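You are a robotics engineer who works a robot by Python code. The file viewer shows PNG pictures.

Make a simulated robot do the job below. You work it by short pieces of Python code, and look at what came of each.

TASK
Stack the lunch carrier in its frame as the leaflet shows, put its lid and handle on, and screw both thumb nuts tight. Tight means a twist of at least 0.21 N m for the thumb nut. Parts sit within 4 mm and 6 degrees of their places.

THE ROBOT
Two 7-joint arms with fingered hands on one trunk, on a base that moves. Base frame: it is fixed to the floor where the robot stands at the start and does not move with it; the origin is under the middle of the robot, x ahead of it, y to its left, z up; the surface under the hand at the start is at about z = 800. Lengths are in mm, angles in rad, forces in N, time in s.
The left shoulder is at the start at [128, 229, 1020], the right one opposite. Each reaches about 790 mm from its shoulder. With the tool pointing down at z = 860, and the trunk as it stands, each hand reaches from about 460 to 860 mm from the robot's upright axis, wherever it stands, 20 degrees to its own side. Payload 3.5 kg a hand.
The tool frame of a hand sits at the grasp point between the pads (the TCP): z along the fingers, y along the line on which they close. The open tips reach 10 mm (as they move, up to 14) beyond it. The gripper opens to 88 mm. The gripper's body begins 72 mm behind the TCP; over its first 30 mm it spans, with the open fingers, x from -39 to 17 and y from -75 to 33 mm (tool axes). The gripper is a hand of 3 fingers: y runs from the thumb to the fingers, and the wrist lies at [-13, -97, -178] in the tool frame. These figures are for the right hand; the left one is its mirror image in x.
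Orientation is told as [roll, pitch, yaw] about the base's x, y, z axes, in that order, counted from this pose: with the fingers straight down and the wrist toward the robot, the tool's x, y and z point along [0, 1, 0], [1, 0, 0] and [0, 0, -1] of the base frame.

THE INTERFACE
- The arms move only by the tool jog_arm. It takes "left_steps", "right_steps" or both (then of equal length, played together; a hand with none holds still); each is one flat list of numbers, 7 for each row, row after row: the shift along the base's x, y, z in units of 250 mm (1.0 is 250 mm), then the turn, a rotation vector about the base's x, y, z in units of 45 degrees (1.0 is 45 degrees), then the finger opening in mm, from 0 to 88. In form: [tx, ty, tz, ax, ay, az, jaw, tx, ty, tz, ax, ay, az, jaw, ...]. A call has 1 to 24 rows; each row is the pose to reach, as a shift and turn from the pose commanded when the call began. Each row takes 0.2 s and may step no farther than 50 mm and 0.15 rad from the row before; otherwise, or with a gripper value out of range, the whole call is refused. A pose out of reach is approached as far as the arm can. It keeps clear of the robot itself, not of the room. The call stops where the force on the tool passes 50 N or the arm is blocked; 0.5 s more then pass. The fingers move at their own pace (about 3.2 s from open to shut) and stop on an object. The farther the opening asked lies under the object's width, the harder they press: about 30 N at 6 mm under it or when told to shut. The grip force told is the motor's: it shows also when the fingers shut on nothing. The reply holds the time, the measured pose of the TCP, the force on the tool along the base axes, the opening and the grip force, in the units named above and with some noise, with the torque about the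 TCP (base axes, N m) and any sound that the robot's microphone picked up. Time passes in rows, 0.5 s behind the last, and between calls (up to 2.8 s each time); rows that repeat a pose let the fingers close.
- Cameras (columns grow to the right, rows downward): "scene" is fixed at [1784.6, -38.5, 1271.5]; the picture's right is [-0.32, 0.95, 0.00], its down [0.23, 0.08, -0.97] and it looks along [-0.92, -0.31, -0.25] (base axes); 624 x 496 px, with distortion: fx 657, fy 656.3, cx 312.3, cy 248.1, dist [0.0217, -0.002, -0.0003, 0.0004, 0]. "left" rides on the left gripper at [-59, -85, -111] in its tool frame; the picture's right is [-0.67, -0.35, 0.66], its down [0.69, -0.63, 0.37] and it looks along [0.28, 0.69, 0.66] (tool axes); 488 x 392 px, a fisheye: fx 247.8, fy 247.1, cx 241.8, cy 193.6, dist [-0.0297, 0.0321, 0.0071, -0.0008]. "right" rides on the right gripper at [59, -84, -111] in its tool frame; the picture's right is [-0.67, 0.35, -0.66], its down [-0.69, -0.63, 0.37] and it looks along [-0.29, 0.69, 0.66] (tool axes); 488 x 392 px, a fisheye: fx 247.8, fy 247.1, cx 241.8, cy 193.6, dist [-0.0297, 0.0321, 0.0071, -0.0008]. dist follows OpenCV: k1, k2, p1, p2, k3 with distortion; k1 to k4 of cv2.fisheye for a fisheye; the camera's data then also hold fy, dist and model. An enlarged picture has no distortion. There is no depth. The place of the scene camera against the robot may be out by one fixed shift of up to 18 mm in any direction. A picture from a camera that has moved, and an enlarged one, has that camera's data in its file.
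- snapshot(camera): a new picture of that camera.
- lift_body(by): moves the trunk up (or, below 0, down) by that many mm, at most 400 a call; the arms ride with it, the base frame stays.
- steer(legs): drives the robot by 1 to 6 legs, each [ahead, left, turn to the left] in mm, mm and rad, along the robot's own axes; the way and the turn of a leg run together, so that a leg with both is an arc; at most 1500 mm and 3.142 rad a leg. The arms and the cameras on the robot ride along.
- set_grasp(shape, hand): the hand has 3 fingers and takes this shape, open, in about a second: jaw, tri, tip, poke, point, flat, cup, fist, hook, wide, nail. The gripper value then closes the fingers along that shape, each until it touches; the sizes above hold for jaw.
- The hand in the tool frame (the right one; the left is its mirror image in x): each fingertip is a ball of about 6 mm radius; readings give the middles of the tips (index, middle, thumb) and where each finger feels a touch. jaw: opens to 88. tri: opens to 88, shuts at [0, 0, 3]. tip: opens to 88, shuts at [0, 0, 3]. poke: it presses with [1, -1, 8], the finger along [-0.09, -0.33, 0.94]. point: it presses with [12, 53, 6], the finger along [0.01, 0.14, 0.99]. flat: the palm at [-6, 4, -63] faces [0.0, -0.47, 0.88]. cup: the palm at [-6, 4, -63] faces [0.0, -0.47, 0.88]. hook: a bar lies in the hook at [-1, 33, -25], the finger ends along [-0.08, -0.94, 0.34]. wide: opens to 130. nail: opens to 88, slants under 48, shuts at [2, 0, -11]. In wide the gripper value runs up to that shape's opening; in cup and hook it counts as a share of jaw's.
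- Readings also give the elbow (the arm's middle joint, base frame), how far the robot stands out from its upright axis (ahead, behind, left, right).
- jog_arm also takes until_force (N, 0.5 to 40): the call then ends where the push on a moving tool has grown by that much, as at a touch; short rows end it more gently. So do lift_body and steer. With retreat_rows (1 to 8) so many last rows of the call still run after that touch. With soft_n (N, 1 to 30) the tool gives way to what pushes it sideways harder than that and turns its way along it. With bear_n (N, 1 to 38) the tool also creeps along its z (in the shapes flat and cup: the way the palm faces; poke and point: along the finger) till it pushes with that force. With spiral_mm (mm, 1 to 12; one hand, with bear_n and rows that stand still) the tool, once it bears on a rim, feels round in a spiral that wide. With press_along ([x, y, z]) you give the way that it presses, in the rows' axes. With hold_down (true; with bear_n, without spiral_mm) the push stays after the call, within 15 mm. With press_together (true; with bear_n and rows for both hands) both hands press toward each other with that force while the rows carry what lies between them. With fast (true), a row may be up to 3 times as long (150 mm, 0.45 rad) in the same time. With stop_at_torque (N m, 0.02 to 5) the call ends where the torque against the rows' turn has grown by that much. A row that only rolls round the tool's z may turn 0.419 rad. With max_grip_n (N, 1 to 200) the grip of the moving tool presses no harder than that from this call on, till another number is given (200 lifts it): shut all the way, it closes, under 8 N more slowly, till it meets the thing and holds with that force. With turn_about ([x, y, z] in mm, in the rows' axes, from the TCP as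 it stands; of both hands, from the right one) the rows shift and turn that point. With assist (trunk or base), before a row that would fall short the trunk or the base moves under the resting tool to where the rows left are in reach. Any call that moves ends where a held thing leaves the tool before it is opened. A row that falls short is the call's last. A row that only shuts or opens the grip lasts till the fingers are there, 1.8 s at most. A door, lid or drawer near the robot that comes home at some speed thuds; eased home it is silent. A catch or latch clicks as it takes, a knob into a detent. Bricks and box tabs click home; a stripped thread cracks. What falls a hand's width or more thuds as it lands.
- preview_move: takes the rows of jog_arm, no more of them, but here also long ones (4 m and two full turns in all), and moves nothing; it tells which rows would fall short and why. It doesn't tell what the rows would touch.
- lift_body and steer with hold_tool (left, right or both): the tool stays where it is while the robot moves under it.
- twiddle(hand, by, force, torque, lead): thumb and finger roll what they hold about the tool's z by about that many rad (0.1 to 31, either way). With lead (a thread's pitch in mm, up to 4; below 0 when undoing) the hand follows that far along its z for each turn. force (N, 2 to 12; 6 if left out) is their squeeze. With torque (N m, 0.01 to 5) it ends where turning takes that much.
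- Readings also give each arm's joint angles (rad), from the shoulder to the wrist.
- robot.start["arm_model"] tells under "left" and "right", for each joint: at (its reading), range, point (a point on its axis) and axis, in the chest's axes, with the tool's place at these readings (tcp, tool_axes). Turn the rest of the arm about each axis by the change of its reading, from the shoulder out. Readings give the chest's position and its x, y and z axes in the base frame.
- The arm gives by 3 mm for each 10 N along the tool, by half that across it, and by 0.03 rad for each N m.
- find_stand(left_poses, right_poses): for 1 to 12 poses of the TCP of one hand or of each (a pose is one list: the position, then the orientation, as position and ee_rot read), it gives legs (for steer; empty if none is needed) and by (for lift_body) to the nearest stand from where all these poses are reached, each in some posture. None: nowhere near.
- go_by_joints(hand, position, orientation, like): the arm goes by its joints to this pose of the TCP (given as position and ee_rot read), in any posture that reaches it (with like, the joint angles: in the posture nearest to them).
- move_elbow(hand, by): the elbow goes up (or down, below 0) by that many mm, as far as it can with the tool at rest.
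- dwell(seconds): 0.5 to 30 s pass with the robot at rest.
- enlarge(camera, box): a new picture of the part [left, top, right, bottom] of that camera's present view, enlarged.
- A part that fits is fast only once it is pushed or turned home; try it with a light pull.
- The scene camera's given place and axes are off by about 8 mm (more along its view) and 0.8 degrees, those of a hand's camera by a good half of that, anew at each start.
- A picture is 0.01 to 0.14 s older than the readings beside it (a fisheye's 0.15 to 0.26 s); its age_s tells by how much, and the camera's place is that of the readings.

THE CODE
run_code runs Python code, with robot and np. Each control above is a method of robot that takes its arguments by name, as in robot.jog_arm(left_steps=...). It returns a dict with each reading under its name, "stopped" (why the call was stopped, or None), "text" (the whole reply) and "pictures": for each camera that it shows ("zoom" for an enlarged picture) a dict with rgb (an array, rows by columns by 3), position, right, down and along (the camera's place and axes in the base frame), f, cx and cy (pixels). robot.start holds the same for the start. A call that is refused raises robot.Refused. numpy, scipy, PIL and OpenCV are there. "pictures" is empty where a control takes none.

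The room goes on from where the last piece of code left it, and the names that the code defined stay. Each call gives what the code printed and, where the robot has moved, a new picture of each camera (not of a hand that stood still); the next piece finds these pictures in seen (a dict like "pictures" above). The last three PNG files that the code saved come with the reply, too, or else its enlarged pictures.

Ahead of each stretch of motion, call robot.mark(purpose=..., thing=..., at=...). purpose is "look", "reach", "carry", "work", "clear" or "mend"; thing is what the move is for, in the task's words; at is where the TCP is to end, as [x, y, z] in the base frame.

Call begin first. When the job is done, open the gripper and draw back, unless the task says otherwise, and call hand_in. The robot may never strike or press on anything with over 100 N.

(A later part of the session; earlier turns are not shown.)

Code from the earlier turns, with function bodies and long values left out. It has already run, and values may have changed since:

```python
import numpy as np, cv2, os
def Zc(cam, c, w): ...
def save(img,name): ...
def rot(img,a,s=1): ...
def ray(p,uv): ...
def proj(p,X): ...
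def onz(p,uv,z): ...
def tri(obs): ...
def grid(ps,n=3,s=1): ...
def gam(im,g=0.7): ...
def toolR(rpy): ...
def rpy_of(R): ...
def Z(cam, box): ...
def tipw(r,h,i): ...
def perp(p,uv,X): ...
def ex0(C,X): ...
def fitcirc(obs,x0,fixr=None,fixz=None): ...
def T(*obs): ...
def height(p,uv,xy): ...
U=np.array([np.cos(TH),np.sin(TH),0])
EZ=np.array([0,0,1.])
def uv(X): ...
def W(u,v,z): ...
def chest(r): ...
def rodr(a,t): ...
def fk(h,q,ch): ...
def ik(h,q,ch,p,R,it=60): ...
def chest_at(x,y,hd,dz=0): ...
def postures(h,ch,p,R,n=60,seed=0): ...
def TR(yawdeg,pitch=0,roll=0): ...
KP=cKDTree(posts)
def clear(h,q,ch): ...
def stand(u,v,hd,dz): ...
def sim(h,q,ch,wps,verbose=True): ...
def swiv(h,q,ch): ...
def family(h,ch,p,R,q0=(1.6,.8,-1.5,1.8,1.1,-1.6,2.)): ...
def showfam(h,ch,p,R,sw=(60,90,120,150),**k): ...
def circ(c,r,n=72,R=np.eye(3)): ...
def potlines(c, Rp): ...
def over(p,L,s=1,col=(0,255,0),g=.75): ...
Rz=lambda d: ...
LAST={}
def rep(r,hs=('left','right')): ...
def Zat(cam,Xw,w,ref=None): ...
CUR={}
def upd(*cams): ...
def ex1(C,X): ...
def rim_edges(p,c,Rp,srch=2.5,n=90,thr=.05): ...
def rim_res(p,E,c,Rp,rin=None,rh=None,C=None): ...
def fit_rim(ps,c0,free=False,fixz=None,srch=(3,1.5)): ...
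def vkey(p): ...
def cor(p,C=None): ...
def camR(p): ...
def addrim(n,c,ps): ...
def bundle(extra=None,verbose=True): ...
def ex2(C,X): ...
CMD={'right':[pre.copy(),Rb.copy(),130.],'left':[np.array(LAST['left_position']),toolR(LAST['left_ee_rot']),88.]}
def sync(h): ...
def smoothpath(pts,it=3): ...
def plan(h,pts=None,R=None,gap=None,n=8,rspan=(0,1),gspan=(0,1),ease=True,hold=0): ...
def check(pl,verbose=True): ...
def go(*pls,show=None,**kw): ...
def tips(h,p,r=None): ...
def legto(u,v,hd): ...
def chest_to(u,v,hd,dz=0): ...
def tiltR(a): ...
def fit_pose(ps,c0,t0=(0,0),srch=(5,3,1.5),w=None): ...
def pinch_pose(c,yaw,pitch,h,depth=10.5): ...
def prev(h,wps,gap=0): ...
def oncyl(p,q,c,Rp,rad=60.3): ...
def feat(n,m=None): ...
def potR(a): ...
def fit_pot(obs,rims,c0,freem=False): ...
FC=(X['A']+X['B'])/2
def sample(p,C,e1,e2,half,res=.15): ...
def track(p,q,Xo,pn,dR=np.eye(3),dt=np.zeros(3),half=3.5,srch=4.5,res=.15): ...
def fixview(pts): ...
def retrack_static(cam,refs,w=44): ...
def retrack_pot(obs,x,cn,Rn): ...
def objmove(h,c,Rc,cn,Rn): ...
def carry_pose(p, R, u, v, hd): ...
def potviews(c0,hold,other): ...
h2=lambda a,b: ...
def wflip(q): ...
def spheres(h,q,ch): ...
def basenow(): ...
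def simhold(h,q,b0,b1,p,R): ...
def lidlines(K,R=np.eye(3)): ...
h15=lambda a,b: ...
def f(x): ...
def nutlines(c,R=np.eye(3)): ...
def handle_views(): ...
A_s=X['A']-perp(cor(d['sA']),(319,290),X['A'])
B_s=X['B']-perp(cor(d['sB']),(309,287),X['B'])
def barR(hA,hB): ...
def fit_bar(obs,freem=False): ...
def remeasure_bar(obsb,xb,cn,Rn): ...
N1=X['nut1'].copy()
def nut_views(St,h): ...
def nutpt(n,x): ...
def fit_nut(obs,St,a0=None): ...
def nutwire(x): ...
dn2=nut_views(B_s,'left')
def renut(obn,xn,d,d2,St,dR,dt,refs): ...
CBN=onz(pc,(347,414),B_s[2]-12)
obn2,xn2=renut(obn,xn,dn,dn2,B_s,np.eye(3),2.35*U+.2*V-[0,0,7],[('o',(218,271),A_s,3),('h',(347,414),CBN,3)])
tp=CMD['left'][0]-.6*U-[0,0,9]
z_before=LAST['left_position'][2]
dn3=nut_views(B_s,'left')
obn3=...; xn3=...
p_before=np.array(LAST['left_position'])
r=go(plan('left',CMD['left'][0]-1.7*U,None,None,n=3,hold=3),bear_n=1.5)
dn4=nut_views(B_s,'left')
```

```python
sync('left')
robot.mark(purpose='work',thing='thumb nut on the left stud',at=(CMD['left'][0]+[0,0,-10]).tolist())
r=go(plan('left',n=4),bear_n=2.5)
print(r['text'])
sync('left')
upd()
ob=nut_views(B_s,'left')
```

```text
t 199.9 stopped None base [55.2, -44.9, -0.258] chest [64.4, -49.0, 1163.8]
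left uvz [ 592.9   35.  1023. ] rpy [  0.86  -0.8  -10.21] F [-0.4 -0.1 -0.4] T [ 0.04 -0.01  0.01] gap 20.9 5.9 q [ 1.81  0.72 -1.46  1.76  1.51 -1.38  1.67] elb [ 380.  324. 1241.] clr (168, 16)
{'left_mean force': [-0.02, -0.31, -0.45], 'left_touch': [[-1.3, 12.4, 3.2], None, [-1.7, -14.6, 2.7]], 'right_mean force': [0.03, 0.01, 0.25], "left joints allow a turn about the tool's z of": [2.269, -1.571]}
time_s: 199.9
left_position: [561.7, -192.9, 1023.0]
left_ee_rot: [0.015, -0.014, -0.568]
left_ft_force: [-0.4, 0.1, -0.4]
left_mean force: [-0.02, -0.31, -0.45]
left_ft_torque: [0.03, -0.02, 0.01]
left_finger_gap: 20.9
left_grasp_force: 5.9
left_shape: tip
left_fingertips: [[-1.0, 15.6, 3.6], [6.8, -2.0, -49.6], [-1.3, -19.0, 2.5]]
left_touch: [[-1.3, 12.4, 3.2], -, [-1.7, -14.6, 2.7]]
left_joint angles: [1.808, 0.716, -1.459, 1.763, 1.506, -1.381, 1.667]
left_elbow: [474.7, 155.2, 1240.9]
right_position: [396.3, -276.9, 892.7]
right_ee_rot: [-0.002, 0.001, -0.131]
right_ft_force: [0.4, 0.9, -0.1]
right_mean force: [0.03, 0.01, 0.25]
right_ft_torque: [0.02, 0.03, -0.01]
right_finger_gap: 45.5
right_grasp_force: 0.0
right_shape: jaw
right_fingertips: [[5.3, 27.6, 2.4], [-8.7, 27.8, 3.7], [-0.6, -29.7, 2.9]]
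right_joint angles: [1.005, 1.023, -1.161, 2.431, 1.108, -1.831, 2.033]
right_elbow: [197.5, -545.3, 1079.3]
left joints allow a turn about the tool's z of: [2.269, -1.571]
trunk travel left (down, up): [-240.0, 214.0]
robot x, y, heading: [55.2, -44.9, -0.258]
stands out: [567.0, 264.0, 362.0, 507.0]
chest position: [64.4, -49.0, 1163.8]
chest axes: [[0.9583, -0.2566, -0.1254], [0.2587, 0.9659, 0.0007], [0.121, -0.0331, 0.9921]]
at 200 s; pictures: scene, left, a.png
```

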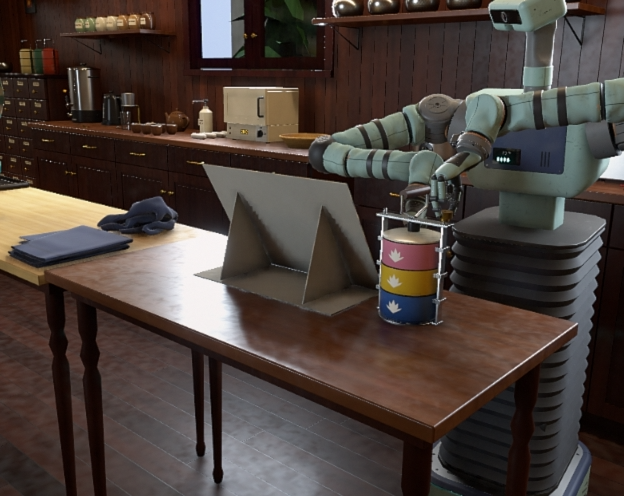

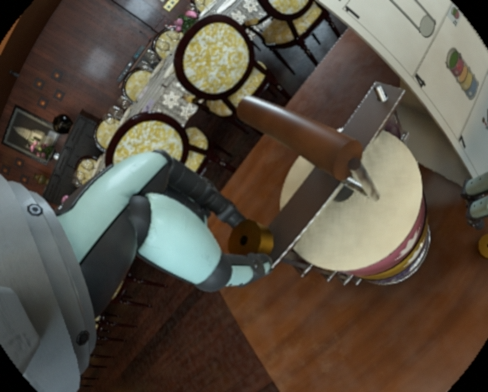

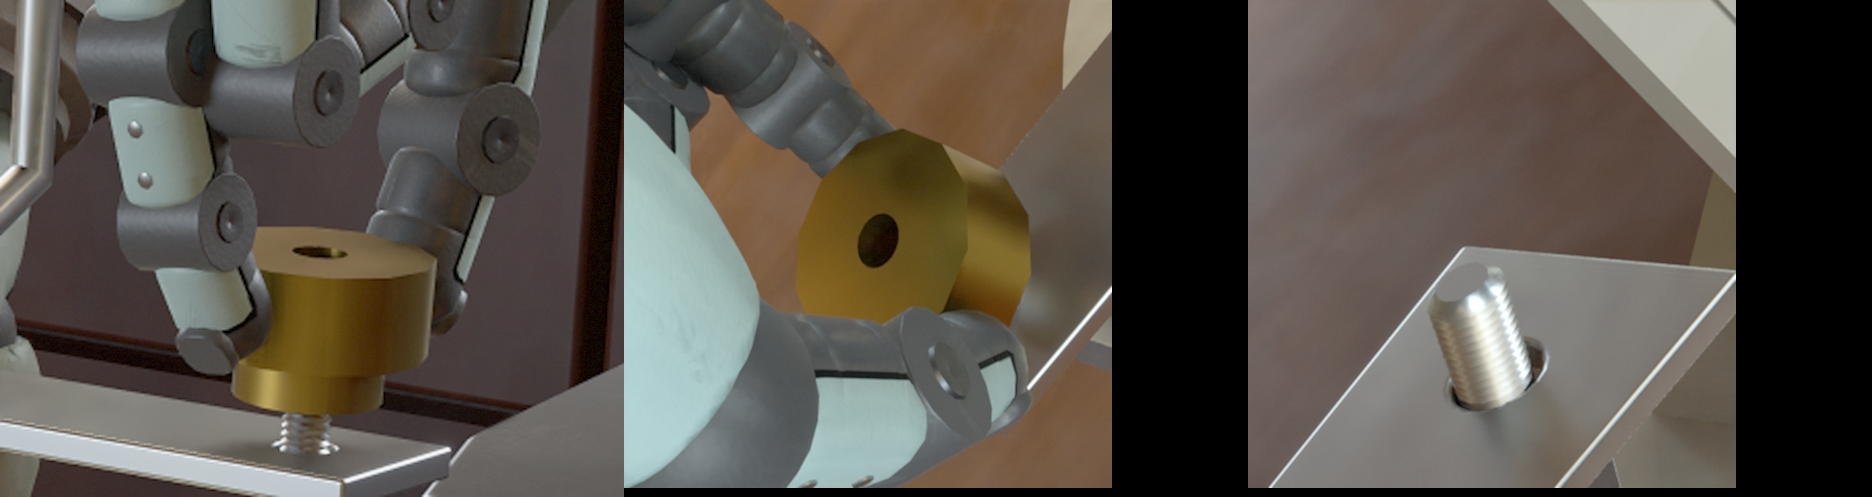

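```python
r=go(plan('left',n=6),bear_n=2.5)
sync('left')
upd()
ob=nut_views(B_s,'left')
```

```text
t 201.3 stopped None base [55.2, -44.9, -0.258] chest [61.8, -48.1, 1165.0]
left uvz [ 593.    33.3 1020.4] rpy [  0.86  -0.8  -10.21] F [-0.6  0.4  2. ] T [-0.03  0.02  0.02] gap 20.9 6.4 q [ 1.8   0.71 -1.46  1.76  1.5  -1.38  1.67] elb [ 382.  323. 1244.] clr (167, 13)
{'left_mean force': [-0.44, 0.22, 0.74], 'left_touch': [[-1.3, 12.2, 4.2], None, [-0.9, -14.6, 2.9]], 'right_mean force': [0.03, -0.01, -0.13], "left joints allow a turn about the tool's z of": [2.269, -1.571]}
at 201 s; pictures: scene, a.png
```

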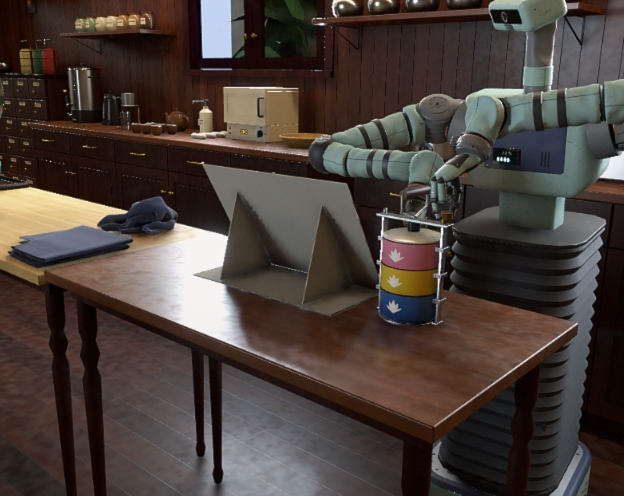

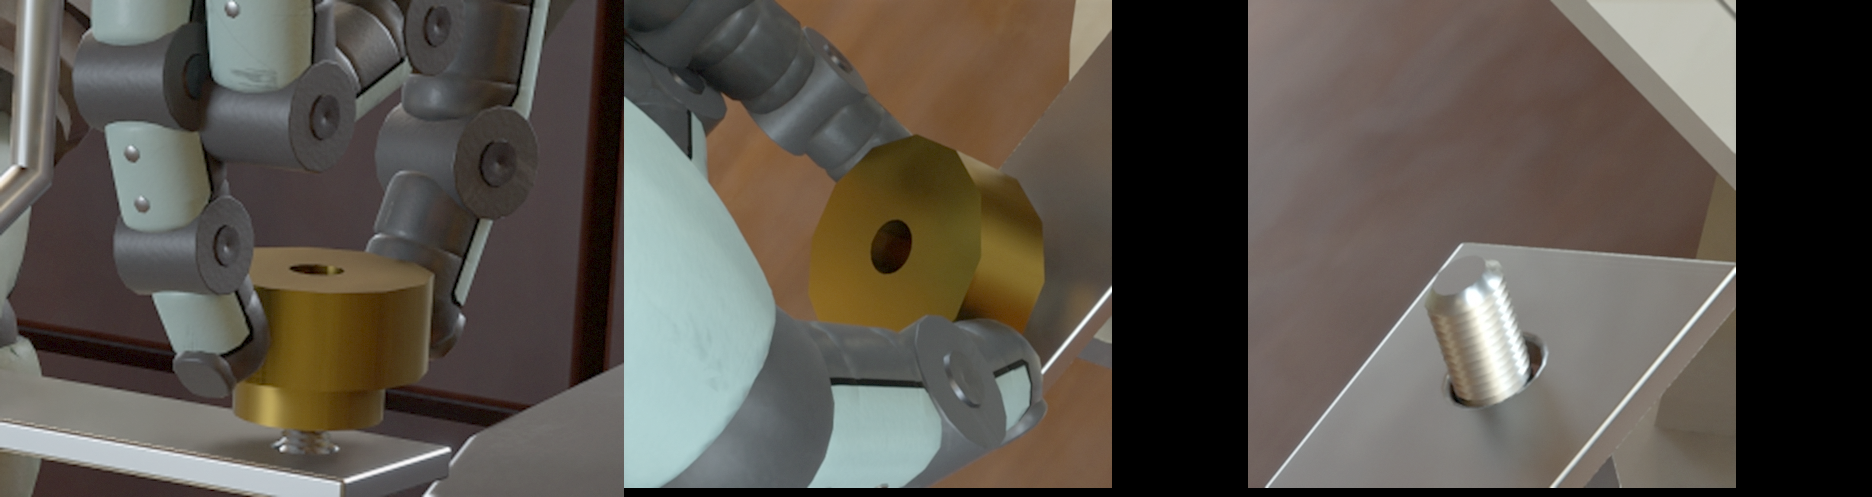

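```python
ob0=ob
r=robot.twiddle(hand='left',by=6.3,lead=1.0,force=6,torque=0.28)
rep(r,['left']); print(r['text'][:600])
sync('left')
upd()
ob=nut_views(B_s,'left')
```

```text
t 225.7 stopped None base [55.2, -44.9, -0.258] chest [62.3, -48.3, 1165.0]
left uvz [ 593.1   33.6 1018.5] rpy [  0.86  -0.8  -10.21] F [ 0.2  0.3 -0.7] T [-0.04 -0.02 -0.03] gap 29.5 0.1 q [ 1.8   0.71 -1.46  1.76  1.49 -1.38  1.67] elb [ 380.  326. 1241.] clr (167, 12)
{'fingers rolled': 6.283, 'strokes': 12}
time_s: 225.7
left_position: [561.4, -194.3, 1018.5]
left_ee_rot: [0.015, -0.014, -0.568]
left_ft_force: [0.3, 0.2, -0.7]
left_ft_torque: [-0.04, 0.0, -0.03]
left_finger_gap: 29.5
left_grasp_force: 0.1
left_shape: tip
left_fingertips: [[-0.2, 21.5, 3.9], [5.9, -2.8, -42.8], [-0.8, -22.5, 3.7]]
left_joint angles: [1.799, 0.71, -1.463, 1.763, 1.492, -1.377, 1.672]
left_elbow: [475.5, 156.6, 1240.6]
right_position: [396.2, -276.9, 892.7]
right_ee_rot: [-0.002, 0.001, -0.131]
right_ft_force: [-0.5, 0.5, -0.3]
right_ft_torque: [0.03, -0.02, 0.02]
right_finger_gap: 45.5
right_grasp_force: 0.0
right_
at 226 s; pictures: scene, left, a.png
```

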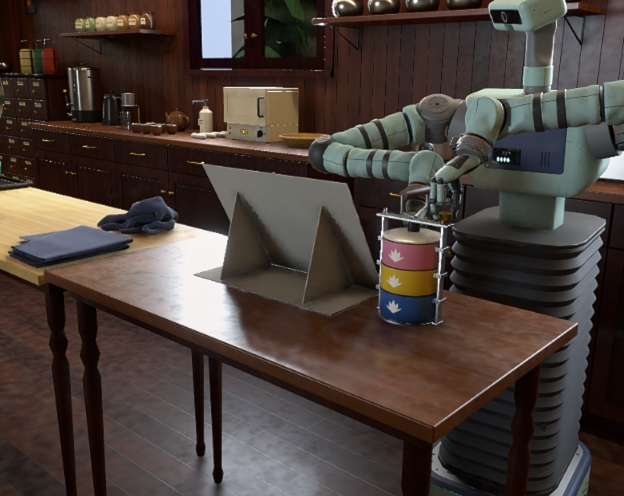

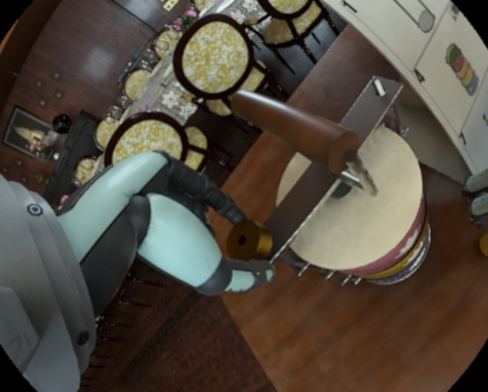

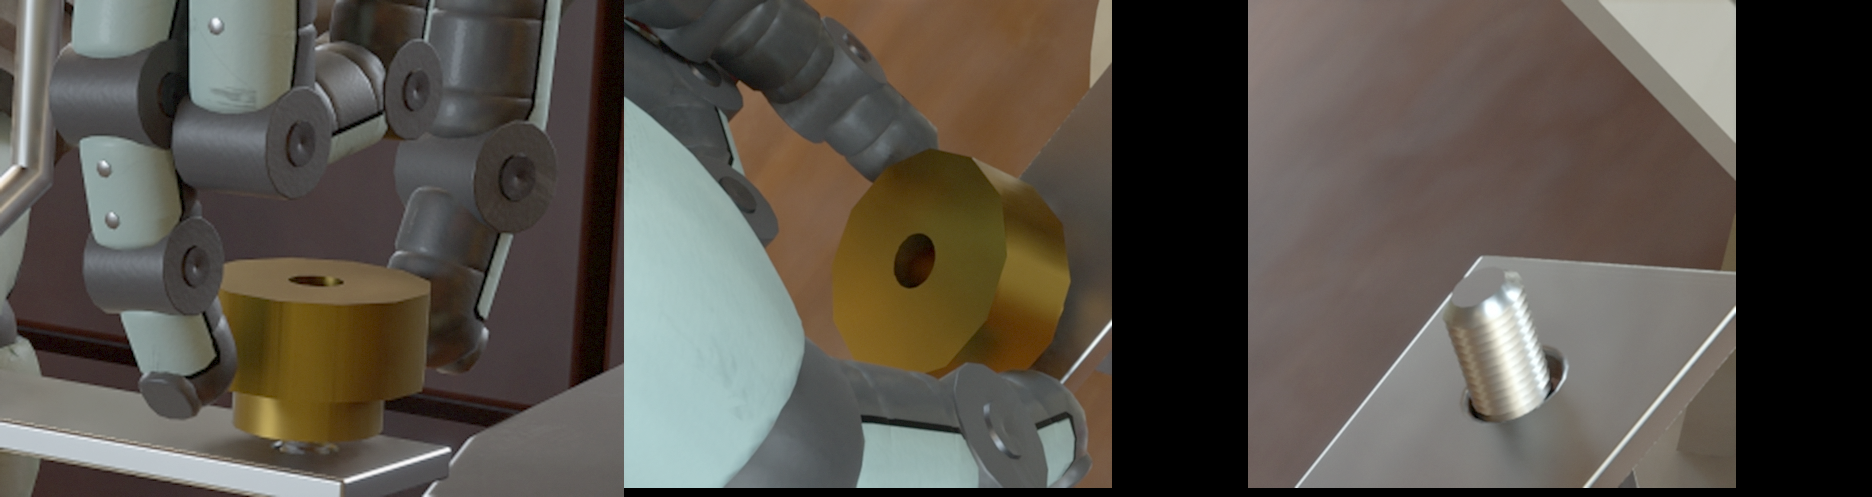

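```python
r=robot.twiddle(hand='left',by=15.5,lead=1.0,force=8,torque=0.28)
rep(r,['left']); print(r['text'])
sync('left')
upd()
ob=nut_views(B_s,'left')
```

```text
t 279.3 stopped None base [55.2, -44.9, -0.258] chest [62.3, -48.3, 1165.0]
left uvz [ 592.8   34.5 1016.9] rpy [  0.97  -0.86 -10.1 ] F [0.4 0.3 1. ] T [ 0.    0.02 -0.03] gap 28.0 0.0 q [ 1.79  0.71 -1.46  1.76  1.48 -1.38  1.67] elb [ 384.  324. 1240.] clr (167, 11)
{'left_mean force': [-0.35, 0.14, 0.01], 'right_mean force': [0.17, -0.02, -0.02], 'fingers rolled': 15.499, 'strokes': 26}
time_s: 279.3
left_position: [561.5, -193.3, 1016.9]
left_ee_rot: [0.017, -0.015, -0.566]
left_ft_force: [0.5, 0.1, 1.0]
left_mean force: [-0.35, 0.14, 0.01]
left_ft_torque: [0.01, 0.02, -0.03]
left_finger_gap: 28.0
left_grasp_force: 0.0
left_shape: tip
left_fingertips: [[-3.8, 20.5, 4.4], [7.3, -3.1, -42.9], [3.7, -23.3, 3.4]]
left_joint angles: [1.794, 0.71, -1.464, 1.763, 1.485, -1.375, 1.674]
left_elbow: [478.7, 154.1, 1239.6]
right_position: [396.3, -276.9, 892.7]
right_ee_rot: [-0.002, 0.001, -0.131]
right_ft_force: [0.1, -0.4, 0.8]
right_mean force: [0.17, -0.02, -0.02]
right_ft_torque: [-0.01, -0.05, 0.02]
right_finger_gap: 45.5
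right_grasp_force: 0.0
right_shape: jaw
right_fingertips: [[5.3, 27.6, 2.4], [-8.7, 27.8, 3.7], [-0.6, -29.7, 2.9]]
right_joint angles: [1.005, 1.023, -1.161, 2.429, 1.108, -1.831, 2.033]
right_elbow: [197.5, -545.3, 1079.3]
trunk travel left (down, up): [-240.0, 214.0]
robot x, y, heading: [55.2, -44.9, -0.258]
stands out: [567.0, 264.0, 362.0, 507.0]
chest position: [62.3, -48.3, 1165.0]
chest axes: [[0.9584, -0.2566, -0.1253], [0.2587, 0.9659, 0.0007], [0.1209, -0.0331, 0.9921]]
fingers rolled: 15.499
strokes: 26
at 279 s; pictures: scene, a.png
```

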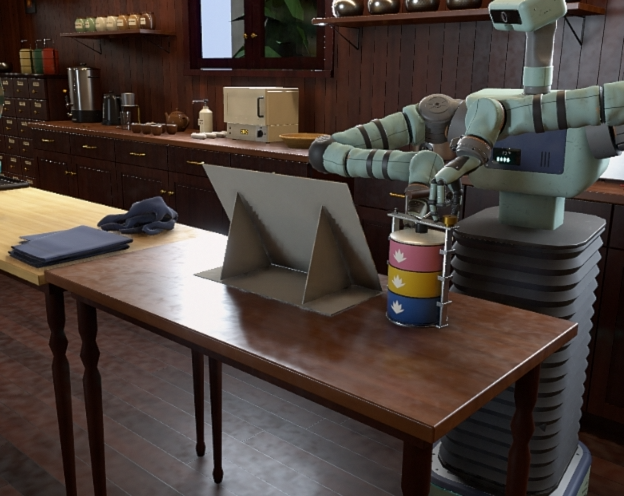

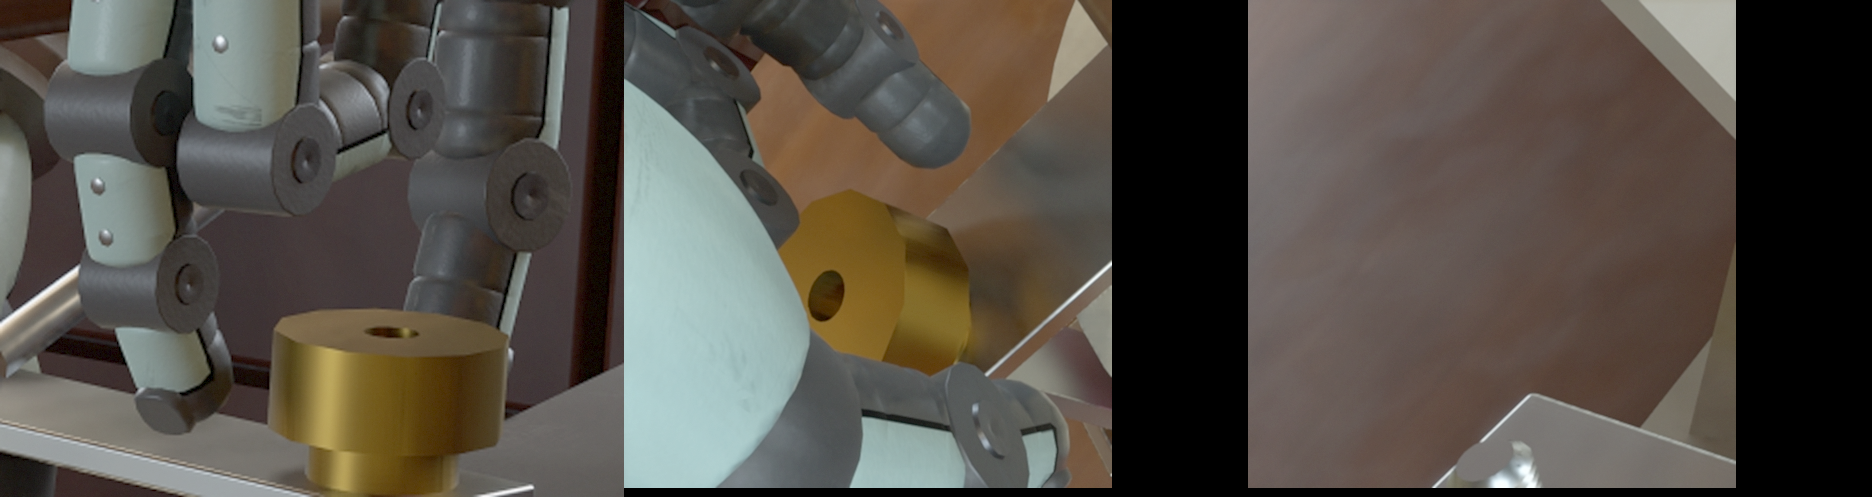

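```python
zs=Zat('scene',(A_s+B_s)/2+[0,0,-80],170)
zs2=Zat('scene',(A_s+B_s)/2+[0,10,0],100)
zl=Zat('left',(A_s+B_s)/2+[0,0,-10],280)
save(gam(grid([zs,zs2]),.6),'a.png')
save(gam(grid([zl,CUR['left'],CUR['right']]),.6),'b.png')
```

```text
at 279 s; pictures: a.png, b.png
```

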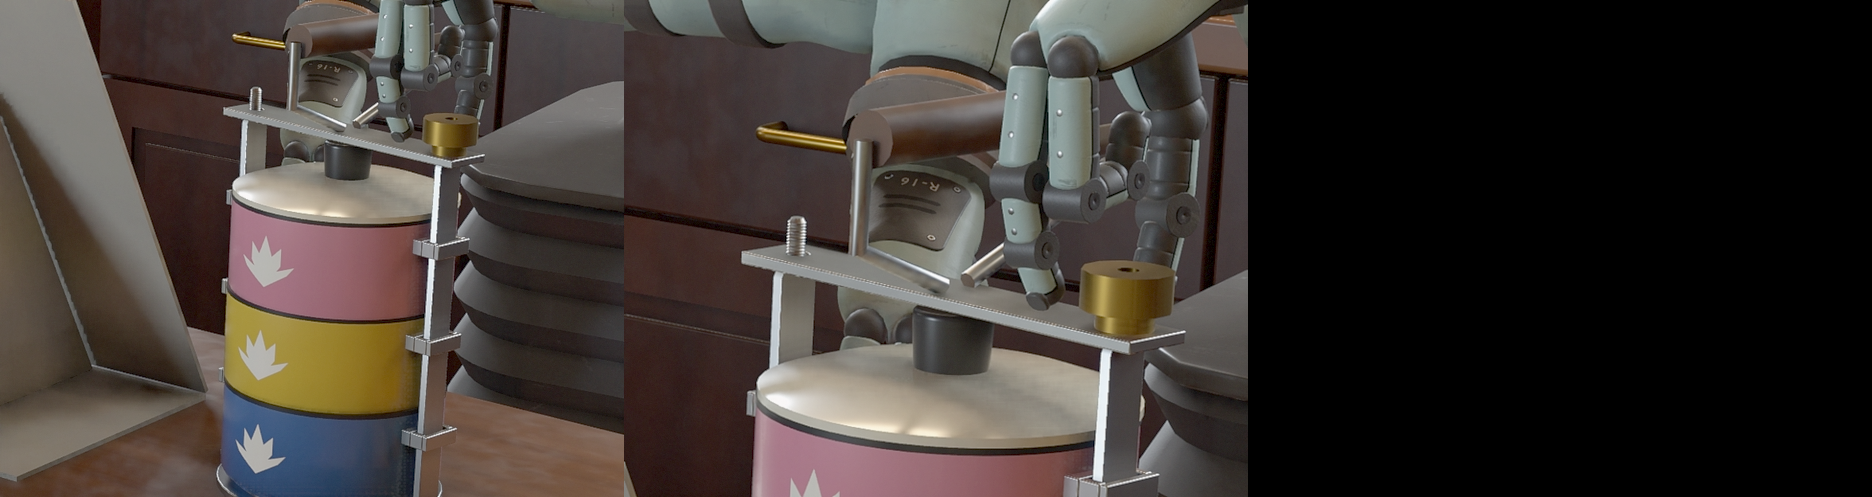

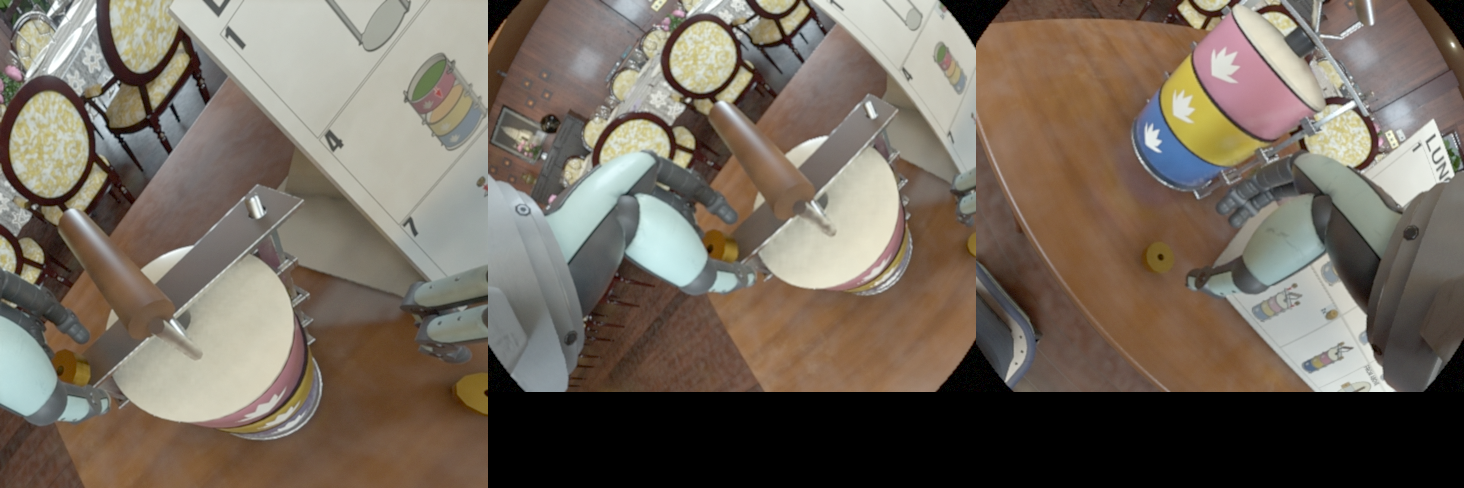

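```python
print(T((zs2,(173,217)),(zl,(252,200))))
An=onz(cor(zl),np.array((252,200.)),A_s[2]); print(uv(An), uv(onz(cor(zs2),np.array((173,217.)),A_s[2])))
Nt=T((ob['s'],(391,332)),(ob['h'],(826-624,295))); print(Nt)
try:
    print(uv(Nt))
except Exception as e: print(uv(Nt[0]))
Nt0=T((ob0['s'],(316,269)),(ob0['h'],(891-624,246))); print(Nt0)
try:
    print(uv(Nt0))
except Exception as e: print(uv(Nt0[0]))
```

```text
(array([ 500.684, -297.276, 1013.411]), [0.8, 0.8])
[ 574.846  -83.366 1014.327] [ 578.104  -84.089 1014.327]
(array([ 572.996, -182.15 , 1020.164]), [0.3, 0.3])
[ 599.234   49.214 1020.164]
(array([ 559.885, -192.694, 1024.483]), [0.2, 0.2])
[ 591.112   34.479 1024.483]
at 279 s; pictures: none, as the robot has not moved
```

```python
print(uv(N1), uv(FC), uv(CBN))
```

```text
[ 472.138 -103.86   818.629] [ 591.725  -33.822 1013.981] [ 578.415   46.773 1002.654]
at 279 s; pictures: none, as the robot has not moved
```

```python
print(KP.data.shape, uv(KP.data.min(0)), KP.data[:,2].max())
A_old,B_old,FC_old,CBN_old=A_s.copy(),B_s.copy(),FC.copy(),CBN.copy()
za=Zat('left',W(575.9,-84.8,1012),44); zsa=Zat('scene',W(575.9,-84.8,1014),40); zra=Zat('right',W(575.9,-84.8,1010),44)
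save(gam(grid([zsa,za,zra]),.6),'a.png')
```

```text
(62, 3) [ 594.  -101.7  800. ] 1010.0
at 279 s; pictures: a.png
```

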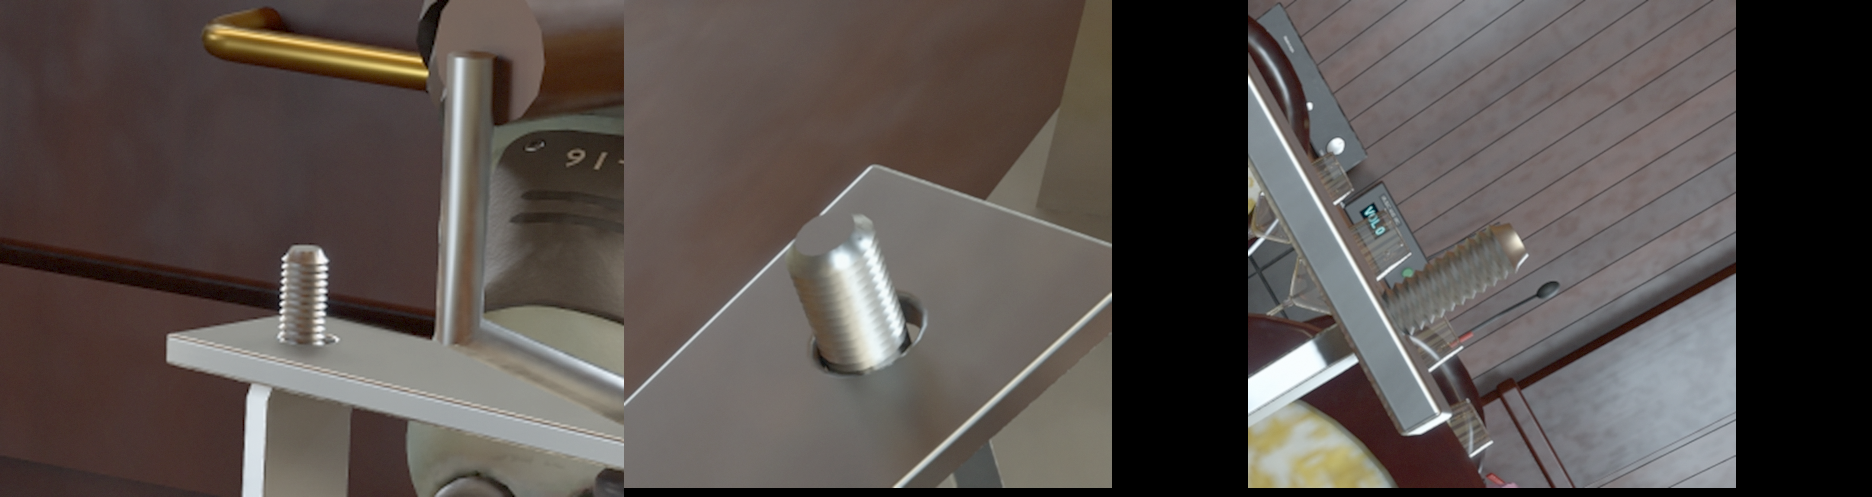

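```python
X,e=T((zsa,(305,246)),(za,(824-624,236)),(zra,(1520-1248,241))); print(uv(X),e)
X2,e=T((zsa,(305,246)),(za,(824-624,236))); print(uv(X2),e)
X3,e=T((zsa,(305,246)),(zra,(1520-1248,241))); print(uv(X3),e)
A_s=X.copy(); 
B_s=B_old+(Nt[0]-Nt0[0])*[1,1,0]; FC=(A_s+B_s)/2
print(uv(A_s),uv(B_s),np.linalg.norm(A_s-B_s))
from scipy.spatial import cKDTree
eb=(B_s-A_s)*[1,1,0]; eb/=np.linalg.norm(eb); eg=np.cross(eb,EZ)
def carrier_pts():
    c=FC*[1,1,0]; P=[]
    for z in np.arange(800,976,8): P+=list(circ(c+[0,0,z],61,48))
    for s in(-1,1):
        for z in np.arange(800,1000,6):
            for w in(-12,12): P.append(c+s*76*eb+w*eg+[0,0,z])
    for t in np.arange(-80,81,5):
        for w in(-15,0,15): P.append(c+t*eb+w*eg+[0,0,1002])
    for t in np.arange(-42,43,4):
        for a in np.arange(0,6.28,.5): P.append(c+t*eg+10*np.cos(a)*eb+[0,0,1054+10*np.sin(a)])
    for s in(-1,1):
        for z in np.arange(1015,1055,4): P.append(c+s*42*eg+[0,0,z])
    return np.array(P)
KP=cKDTree(carrier_pts())
ch=chest(LAST); ql=np.array(LAST['left_joint angles']); qr=np.array(LAST['right_joint angles'])
def hh(ql,qr,ch):
    C1,r1=spheres('left',ql,ch); C2,r2=spheres('right',qr,ch)
    D=np.linalg.norm(C1[:,None]-C2[None],axis=2)-r1[:,None]-r2[None]; i,j=np.unravel_index(D.argmin(),D.shape)
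    return round(D.min()),uv(C1[i]).round(),uv(C2[j]).round()
QL={y:sim('left',ql,ch,[(B_s+[0,0,3],TR(y))]) for y in(-10,-25,-35,-45,-55)}
QR={y:sim('right',qr,ch,[(W(490,-110,1040),TR(y)),(A_s+[0,0,27],TR(y)),(A_s+[0,0,3],TR(y))]) for y in(0,10,20,30)}
for a in QL:
    for b in QR: print(a,b,hh(QL[a],QR[b],ch))
```

```text
[ 576.976  -85.355 1014.467] [0.5, 0.4, 0.7]
[ 577.146  -84.893 1014.392] [0.2, 0.2]
[ 575.648  -85.829 1014.318] [0.4, 0.4]
[ 576.976  -85.355 1014.467] [ 599.726   48.978 1014.654] 136.24575247285208
left [ 600.   49. 1018.] q [ 1.77  0.73 -1.45  1.72  1.51 -1.34  1.59] elb [ 380.  333. 1233.] clear [179   8] err 0.000
left [ 600.   49. 1018.] q [ 1.71  0.77 -1.39  1.71  1.54 -1.19  1.2 ] elb [ 375.  350. 1220.] clear [168   7] err 0.000
left [ 600.   49. 1018.] q [ 1.67  0.79 -1.35  1.67  1.62 -1.11  0.92] elb [ 373.  356. 1211.] clear [164   7] err 0.000
left [ 600.   49. 1018.] q [ 1.63  0.79 -1.3   1.62  1.74 -1.08  0.62] elb [ 372.  359. 1202.] clear [159   6] err 0.000
left [ 600.   49. 1018.] q [ 1.6   0.77 -1.25  1.56  1.89 -1.1   0.33] elb [ 373.  358. 1191.] clear [156   5] err 0.000
right [ 490. -110. 1040.] q [ 1.47  1.11 -1.05  2.41  1.82 -2.14  2.43] elb [ 417. -408. 1198.] clear [74 29] err 0.000
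right [ 577.  -85. 1041.] q [ 1.41  0.96 -0.98  2.06  1.67 -2.06  2.12] elb [ 436. -377. 1168.] clear [61 28] err 0.000
right [ 577.  -85. 1017.] q [ 1.35  0.94 -0.99  2.07  1.59 -2.04  2.11] elb [ 434. -378. 1152.] clear [55  8] err 0.000
right [ 490. -110. 1040.] q [ 1.39  1.16 -0.98  2.42  1.72 -1.98  2.13] elb [ 406. -425. 1189.] clear [74 28] err 0.000
right [ 577.  -85. 1041.] q [ 1.37  1.   -0.94  2.07  1.61 -1.9   1.85] elb [ 428. -391. 1165.] clear [66 28] err 0.000
right [ 577.  -85. 1017.] q [ 1.31  0.99 -0.96  2.08  1.53 -1.87  1.85] elb [ 426. -392. 1149.] clear [60  7] err 0.000
right [ 490. -110. 1040.] q [ 1.33  1.21 -0.92  2.42  1.66 -1.79  1.85] elb [ 394. -440. 1184.] clear [75 29] err 0.000
right [ 577.  -85. 1041.] q [ 1.34  1.04 -0.92  2.07  1.59 -1.73  1.59] elb [ 421. -404. 1164.] clear [70 28] err 0.000
right [ 577.  -85. 1017.] q [ 1.28  1.03 -0.93  2.08  1.51 -1.7   1.58] elb [ 419. -405. 1148.] clear [65  7] err 0.000
right [ 490. -110. 1040.] q [ 1.29  1.26 -0.89  2.41  1.64 -1.62  1.56] elb [ 383. -453. 1184.] clear [75 30] err 0.000
right [ 577.  -85. 1041.] q [ 1.32  1.08 -0.91  2.05  1.6  -1.58  1.33] elb [ 414. -414. 1165.] clear [74 24] err 0.000
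right [ 577.  -85. 1017.] q [ 1.27  1.06 -0.92  2.06  1.53 -1.55  1.32] elb [ 413. -415. 1150.] clear [69  6] err 0.000
-10 0 (-4, array([ 501.,    7., 1135.]), array([ 487.,  -26., 1134.]))
-10 10 (14, array([ 501.,    7., 1135.]), array([ 478.,  -43., 1134.]))
-10 20 (33, array([ 501.,    7., 1135.]), array([ 472.,  -61., 1134.]))
-10 30 (51, array([ 501.,    7., 1135.]), array([ 470.,  -79., 1134.]))
-25 0 (20, array([ 493.,   34., 1135.]), array([ 487.,  -26., 1134.]))
-25 10 (38, array([ 493.,   34., 1135.]), array([ 478.,  -43., 1134.]))
-25 20 (57, array([ 493.,   34., 1135.]), array([ 472.,  -61., 1134.]))
-25 30 (75, array([ 493.,   34., 1135.]), array([ 470.,  -79., 1134.]))
-35 0 (39, array([ 492.,   52., 1135.]), array([ 487.,  -26., 1134.]))
-35 10 (56, array([ 492.,   52., 1135.]), array([ 478.,  -43., 1134.]))
-35 20 (75, array([ 492.,   52., 1135.]), array([ 472.,  -61., 1134.]))
-35 30 (69, array([ 632.,   29., 1048.]), array([ 611.,  -68., 1047.]))
-45 0 (58, array([ 494.,   71., 1135.]), array([ 487.,  -26., 1134.]))
-45 10 (75, array([ 494.,   71., 1135.]), array([ 478.,  -43., 1134.]))
-45 20 (69, array([ 628.,   24., 1048.]), array([ 613.,  -74., 1047.]))
-45 30 (63, array([ 628.,   24., 1048.]), array([ 611.,  -68., 1047.]))
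-55 0 (76, array([ 500.,   89., 1135.]), array([ 487.,  -26., 1134.]))
-55 10 (70, array([ 623.,   19., 1048.]), array([ 615.,  -81., 1047.]))
-55 20 (64, array([ 623.,   19., 1048.]), array([ 613.,  -74., 1047.]))
-55 30 (58, array([ 623.,   19., 1048.]), array([ 611.,  -68., 1047.]))
at 279 s; pictures: none, as the robot has not moved
```

```python
NB=Nt[0].copy()
zh=Zat('left',NB,70); zsn=Zat('scene',NB+[0,0,-4],44)
save(grid([over(zsn,tips('left',zsn)+nutlines(NB)),over(zh,tips('left',zh)+nutlines(NB)),gam(zh['rgb'],.6)]),'a.png')
```

```text
at 279 s; pictures: a.png
```

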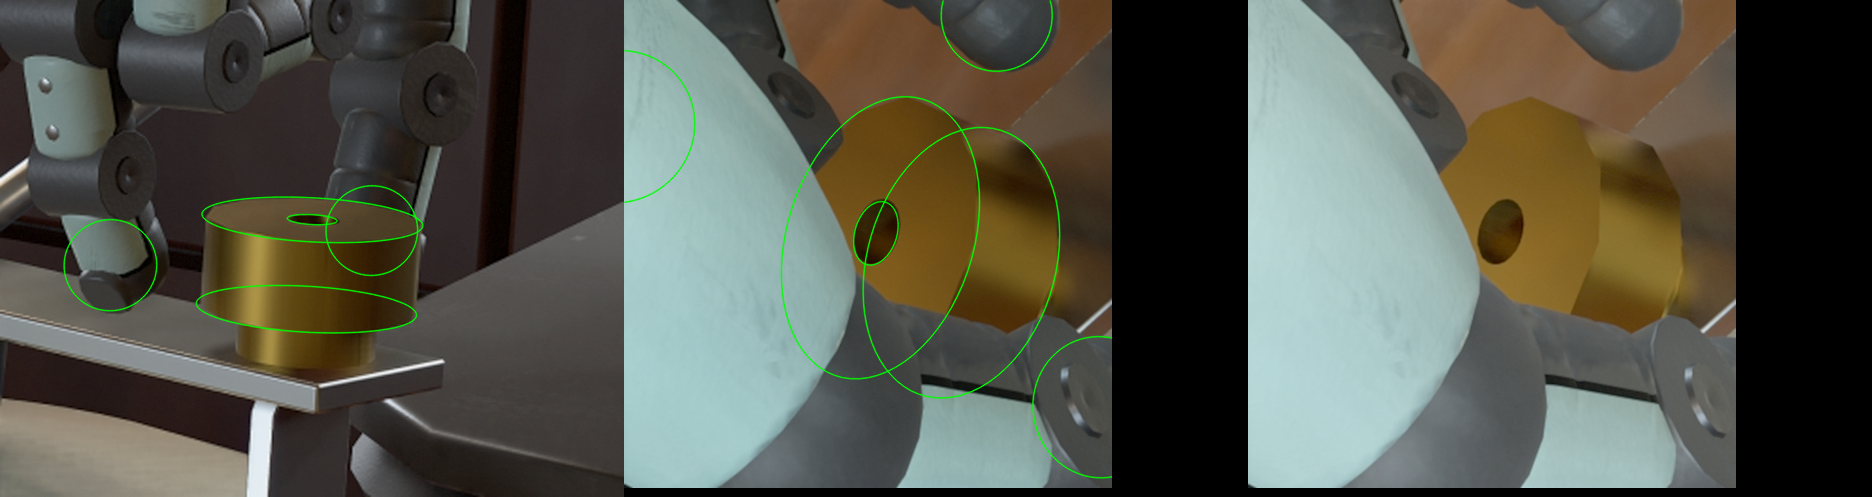

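```python
def vang(p,pts,c):
    out=[]
    for q in pts:
        d=uv(onz(cor(p),np.array(q,float),c[2])-c); out.append((round(np.degrees(np.arctan2(d[1],d[0])),1),round(np.hypot(d[0],d[1]),1)))
    print(out,'corner mod 30:',[round(a%30,1) for a,_ in out])
cB=onz(cor(zh),np.array((253,231.)),NB[2])
vang(zh,[(233,119),(283,97),(329,114),(352,168),(350,240)],cB)
zr=Zat('right',N1,50)
save(grid([over(zr,nutlines(N1)),gam(zr['rgb'],.6)]),'a.png')
```

```text
[(np.float64(-20.5), np.float64(13.4)), (np.float64(-52.0), np.float64(13.9)), (np.float64(-82.9), np.float64(14.3)), (np.float64(-112.2), np.float64(13.9)), (np.float64(-141.7), np.float64(13.8))] corner mod 30: [np.float64(9.5), np.float64(8.0), np.float64(7.1), np.float64(7.8), np.float64(8.3)]
at 279 s; pictures: a.png
```

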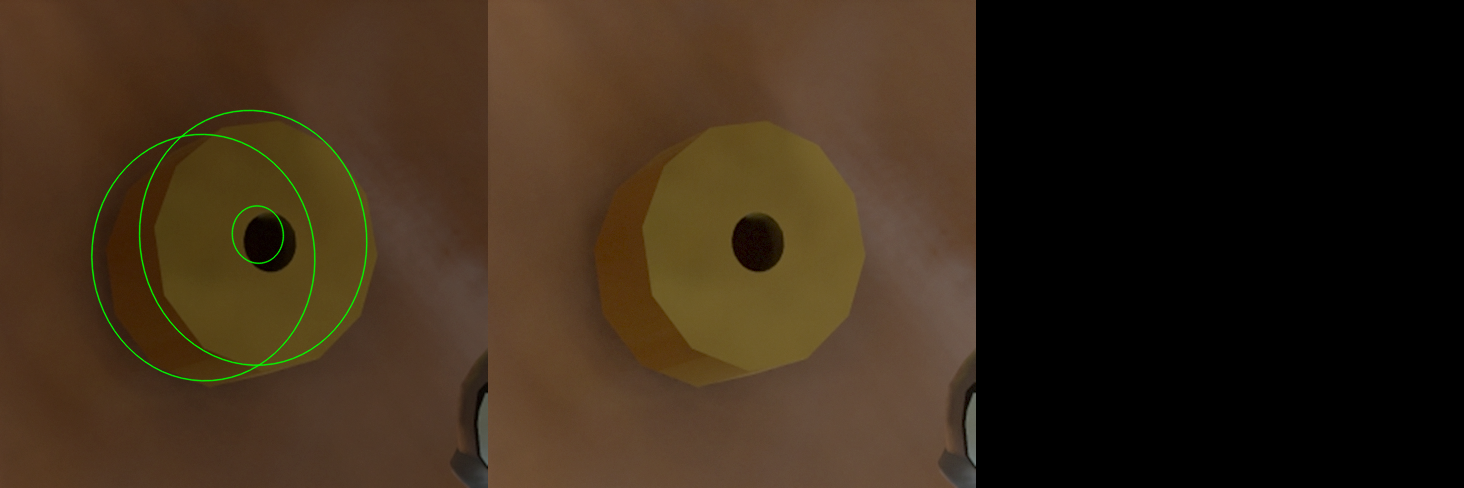

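```python
sync('left'); CMD['left'][2]=44
RL=TR(-37); PL=cB*[1,1,0]+[0,0,1018.3]-RL@np.array([-0.8,-1.3,0])
print(uv(cB),uv(PL))
robot.mark(purpose='mend',thing='left thumb nut, to steady the carrier that slid',at=PL.tolist())
pl=plan('left',[PL],R=RL,gap=44,n=8,hold=3)
check(pl)
r=go(pl)
upd()
zh=Zat('left',NB,90); zsn=Zat('scene',NB+[0,0,-4],44); za2=Zat('left',A_s,44)
save(grid([over(zsn,tips('left',zsn)+nutlines(NB)),over(zh,tips('left',zh)+nutlines(NB)),over(za2,[circ(A_s,2)])]),'a.png')
print(LAST['left_fingertips'])
```

```text
[ 599.166   48.938 1020.164] [ 600.685   48.794 1018.3  ]
left step 2.6 0.073 clear [163   6] err 0.000 [ 1.66  0.79 -1.34  1.66  1.65 -1.11  0.85] | every row is in reach
t 281.6 stopped None base [55.2, -44.9, -0.258] chest [63.9, -48.8, 1164.3]
left uvz [ 601.2   48.9 1016.4] rpy [  0.06  -0.23 -36.8 ] F [-0.9  0.4  0.3] T [-0.01  0.01 -0.01] gap 40.3 0.0 q [ 1.66  0.8  -1.33  1.69  1.63 -1.11  0.88] elb [ 373.  363. 1208.] clr (165, 8)
{'left_mean force': [0.1, -0.32, 0.2], 'right_mean force': [0.24, -0.29, -0.01], "left joints allow a turn about the tool's z of": [1.745, -2.094]}
[[0.2, 28.5, 4.4], [8.5, -3.1, -39.0], [-1.0, -27.6, 2.5]]
at 282 s; pictures: scene, left, a.png
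```

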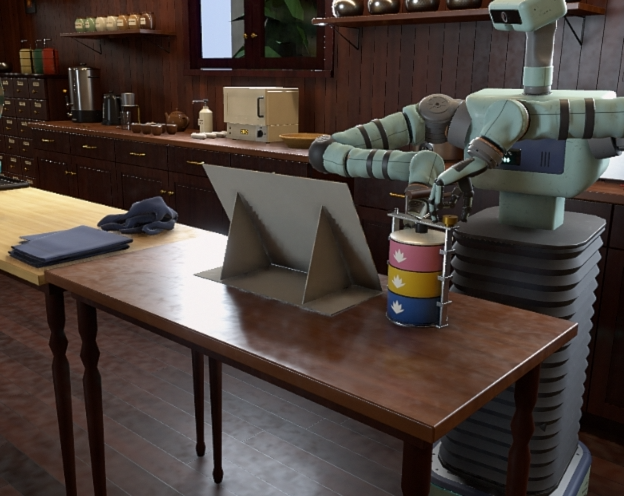

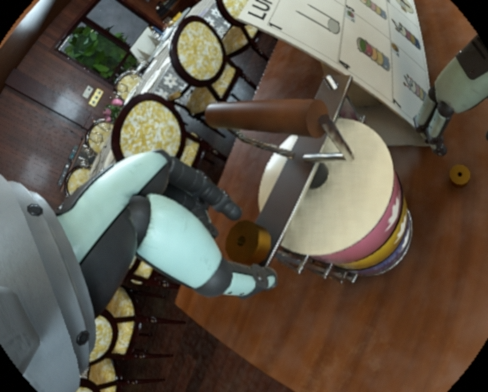

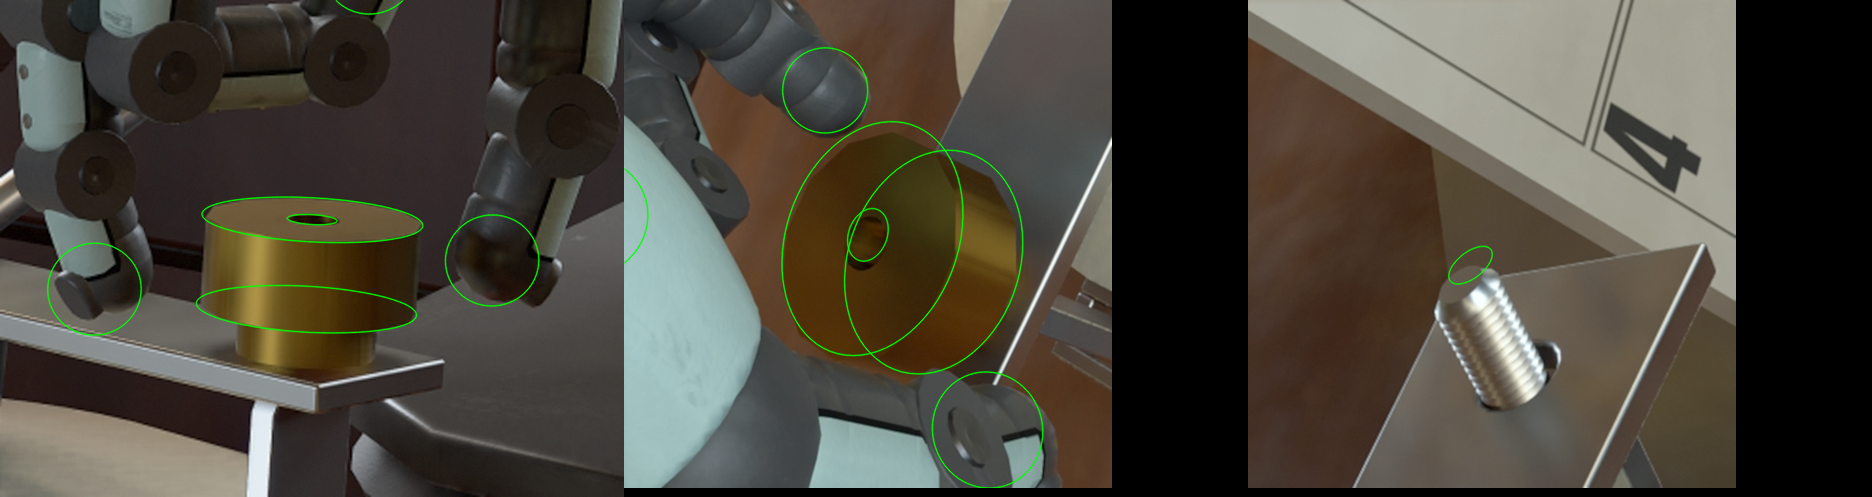

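```python
zr=Zat('right',N1,50); zl=Zat('left',N1,44)
c1=onz(cor(zr),np.array((270,241.)),N1[2]); print(uv(c1))
vang(zr,[(x-488,y) for x,y in [(710,127),(767,121),(819,146),(855,194),(865,256),(849,315),(807,359),(691,348),(652,294),(643,227),(665,165)]],c1)
RR=TR(28); PR=c1*[1,1,0]+[0,0,815.8]-RR@np.array([0,-0.7,0])
pr=plan('right',[PR+[0,0,18]],R=RR,gap=44,n=7,hold=3)
check(pr)
robot.mark(purpose='reach',thing='second thumb nut',at=PR.tolist())
r=rep(robot.set_grasp(shape='tip',hand='right'),['right'])
CMD['right'][2]=44
pr=plan('right',[PR+[0,0,18]],R=RR,gap=44,n=7,hold=3)
r=go(pr,show=('left','right'))
upd()
zr=Zat('right',N1+[0,0,4],120); zl=Zat('left',N1+[0,0,6],60)
save(grid([over(zr,tips('right',zr)+nutlines(c1)),over(zl,tips('right',zl)+nutlines(c1))]),'a.png')
print(LAST['right_fingertips'])
```

```text
[ 472.841 -105.28   818.629]
[(np.float64(75.3), np.float64(14.0)), (np.float64(44.7), np.float64(13.9)), (np.float64(14.3), np.float64(14.0)), (np.float64(-15.6), np.float64(14.2)), (np.float64(-45.6), np.float64(14.1)), (np.float64(-74.9), np.float64(14.2)), (np.float64(-105.0), np.float64(14.3)), (np.float64(-165.1), np.float64(14.2)), (np.float64(165.0), np.float64(14.1)), (np.float64(135.3), np.float64(14.0)), (np.float64(104.9), np.float64(14.0))] corner mod 30: [np.float64(15.3), np.float64(14.7), np.float64(14.3), np.float64(14.4), np.float64(14.4), np.float64(15.1), np.float64(15.0), np.float64(14.9), np.float64(15.0), np.float64(15.3), np.float64(14.9)]
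right step 10.4 0.04 clear [53 31] err 0.000 [ 0.88  1.05 -1.23  2.3   0.81 -1.4   1.62] | every row is in reach
t 282.5 stopped None base [55.2, -44.9, -0.258] chest [63.9, -48.8, 1164.3]
right uvz [ 471.7 -105.5  892.7] rpy [-0.23  0.06 14.82] F [ 0.7 -0.8  0.1] T [-0.01 -0.01  0.02] gap 78.0 0.1 q [ 1.    1.02 -1.16  2.43  1.11 -1.83  2.03] elb [ 390. -429. 1079.] clr (69, 38)
t 285.3 stopped None base [55.2, -44.9, -0.258] chest [63.8, -48.8, 1164.3]
left uvz [ 601.3   48.8 1016.4] rpy [  0.    -0.23 -36.63] F [-0.4 -0.8 -0.4] T [ 0.   -0.01  0.06] gap 40.3 0.1 q [ 1.66  0.8  -1.33  1.69  1.63 -1.11  0.88] elb [ 370.  361. 1208.] clr (165, 8)
right uvz [ 473.2 -106.7  832.9] rpy [-0.11  0.11 27.54] F [-0.2  0.1  0.4] T [-0.02 -0.01  0.02] gap 44.1 0.1 q [ 0.87  1.04 -1.22  2.32  0.82 -1.43  1.64] elb [ 363. -443. 1059.] clr (54, 35)
{'left_mean force': [-0.22, 0.14, 0.05], 'right_mean force': [-0.16, -0.03, -0.05], "right joints allow a turn about the tool's z of": [0.873, -0.873]}
[[-0.1, 28.4, 3.8], [-6.6, -2.8, -38.5], [1.0, -29.6, 3.2]]
at 285 s; pictures: scene, right, a.png
```

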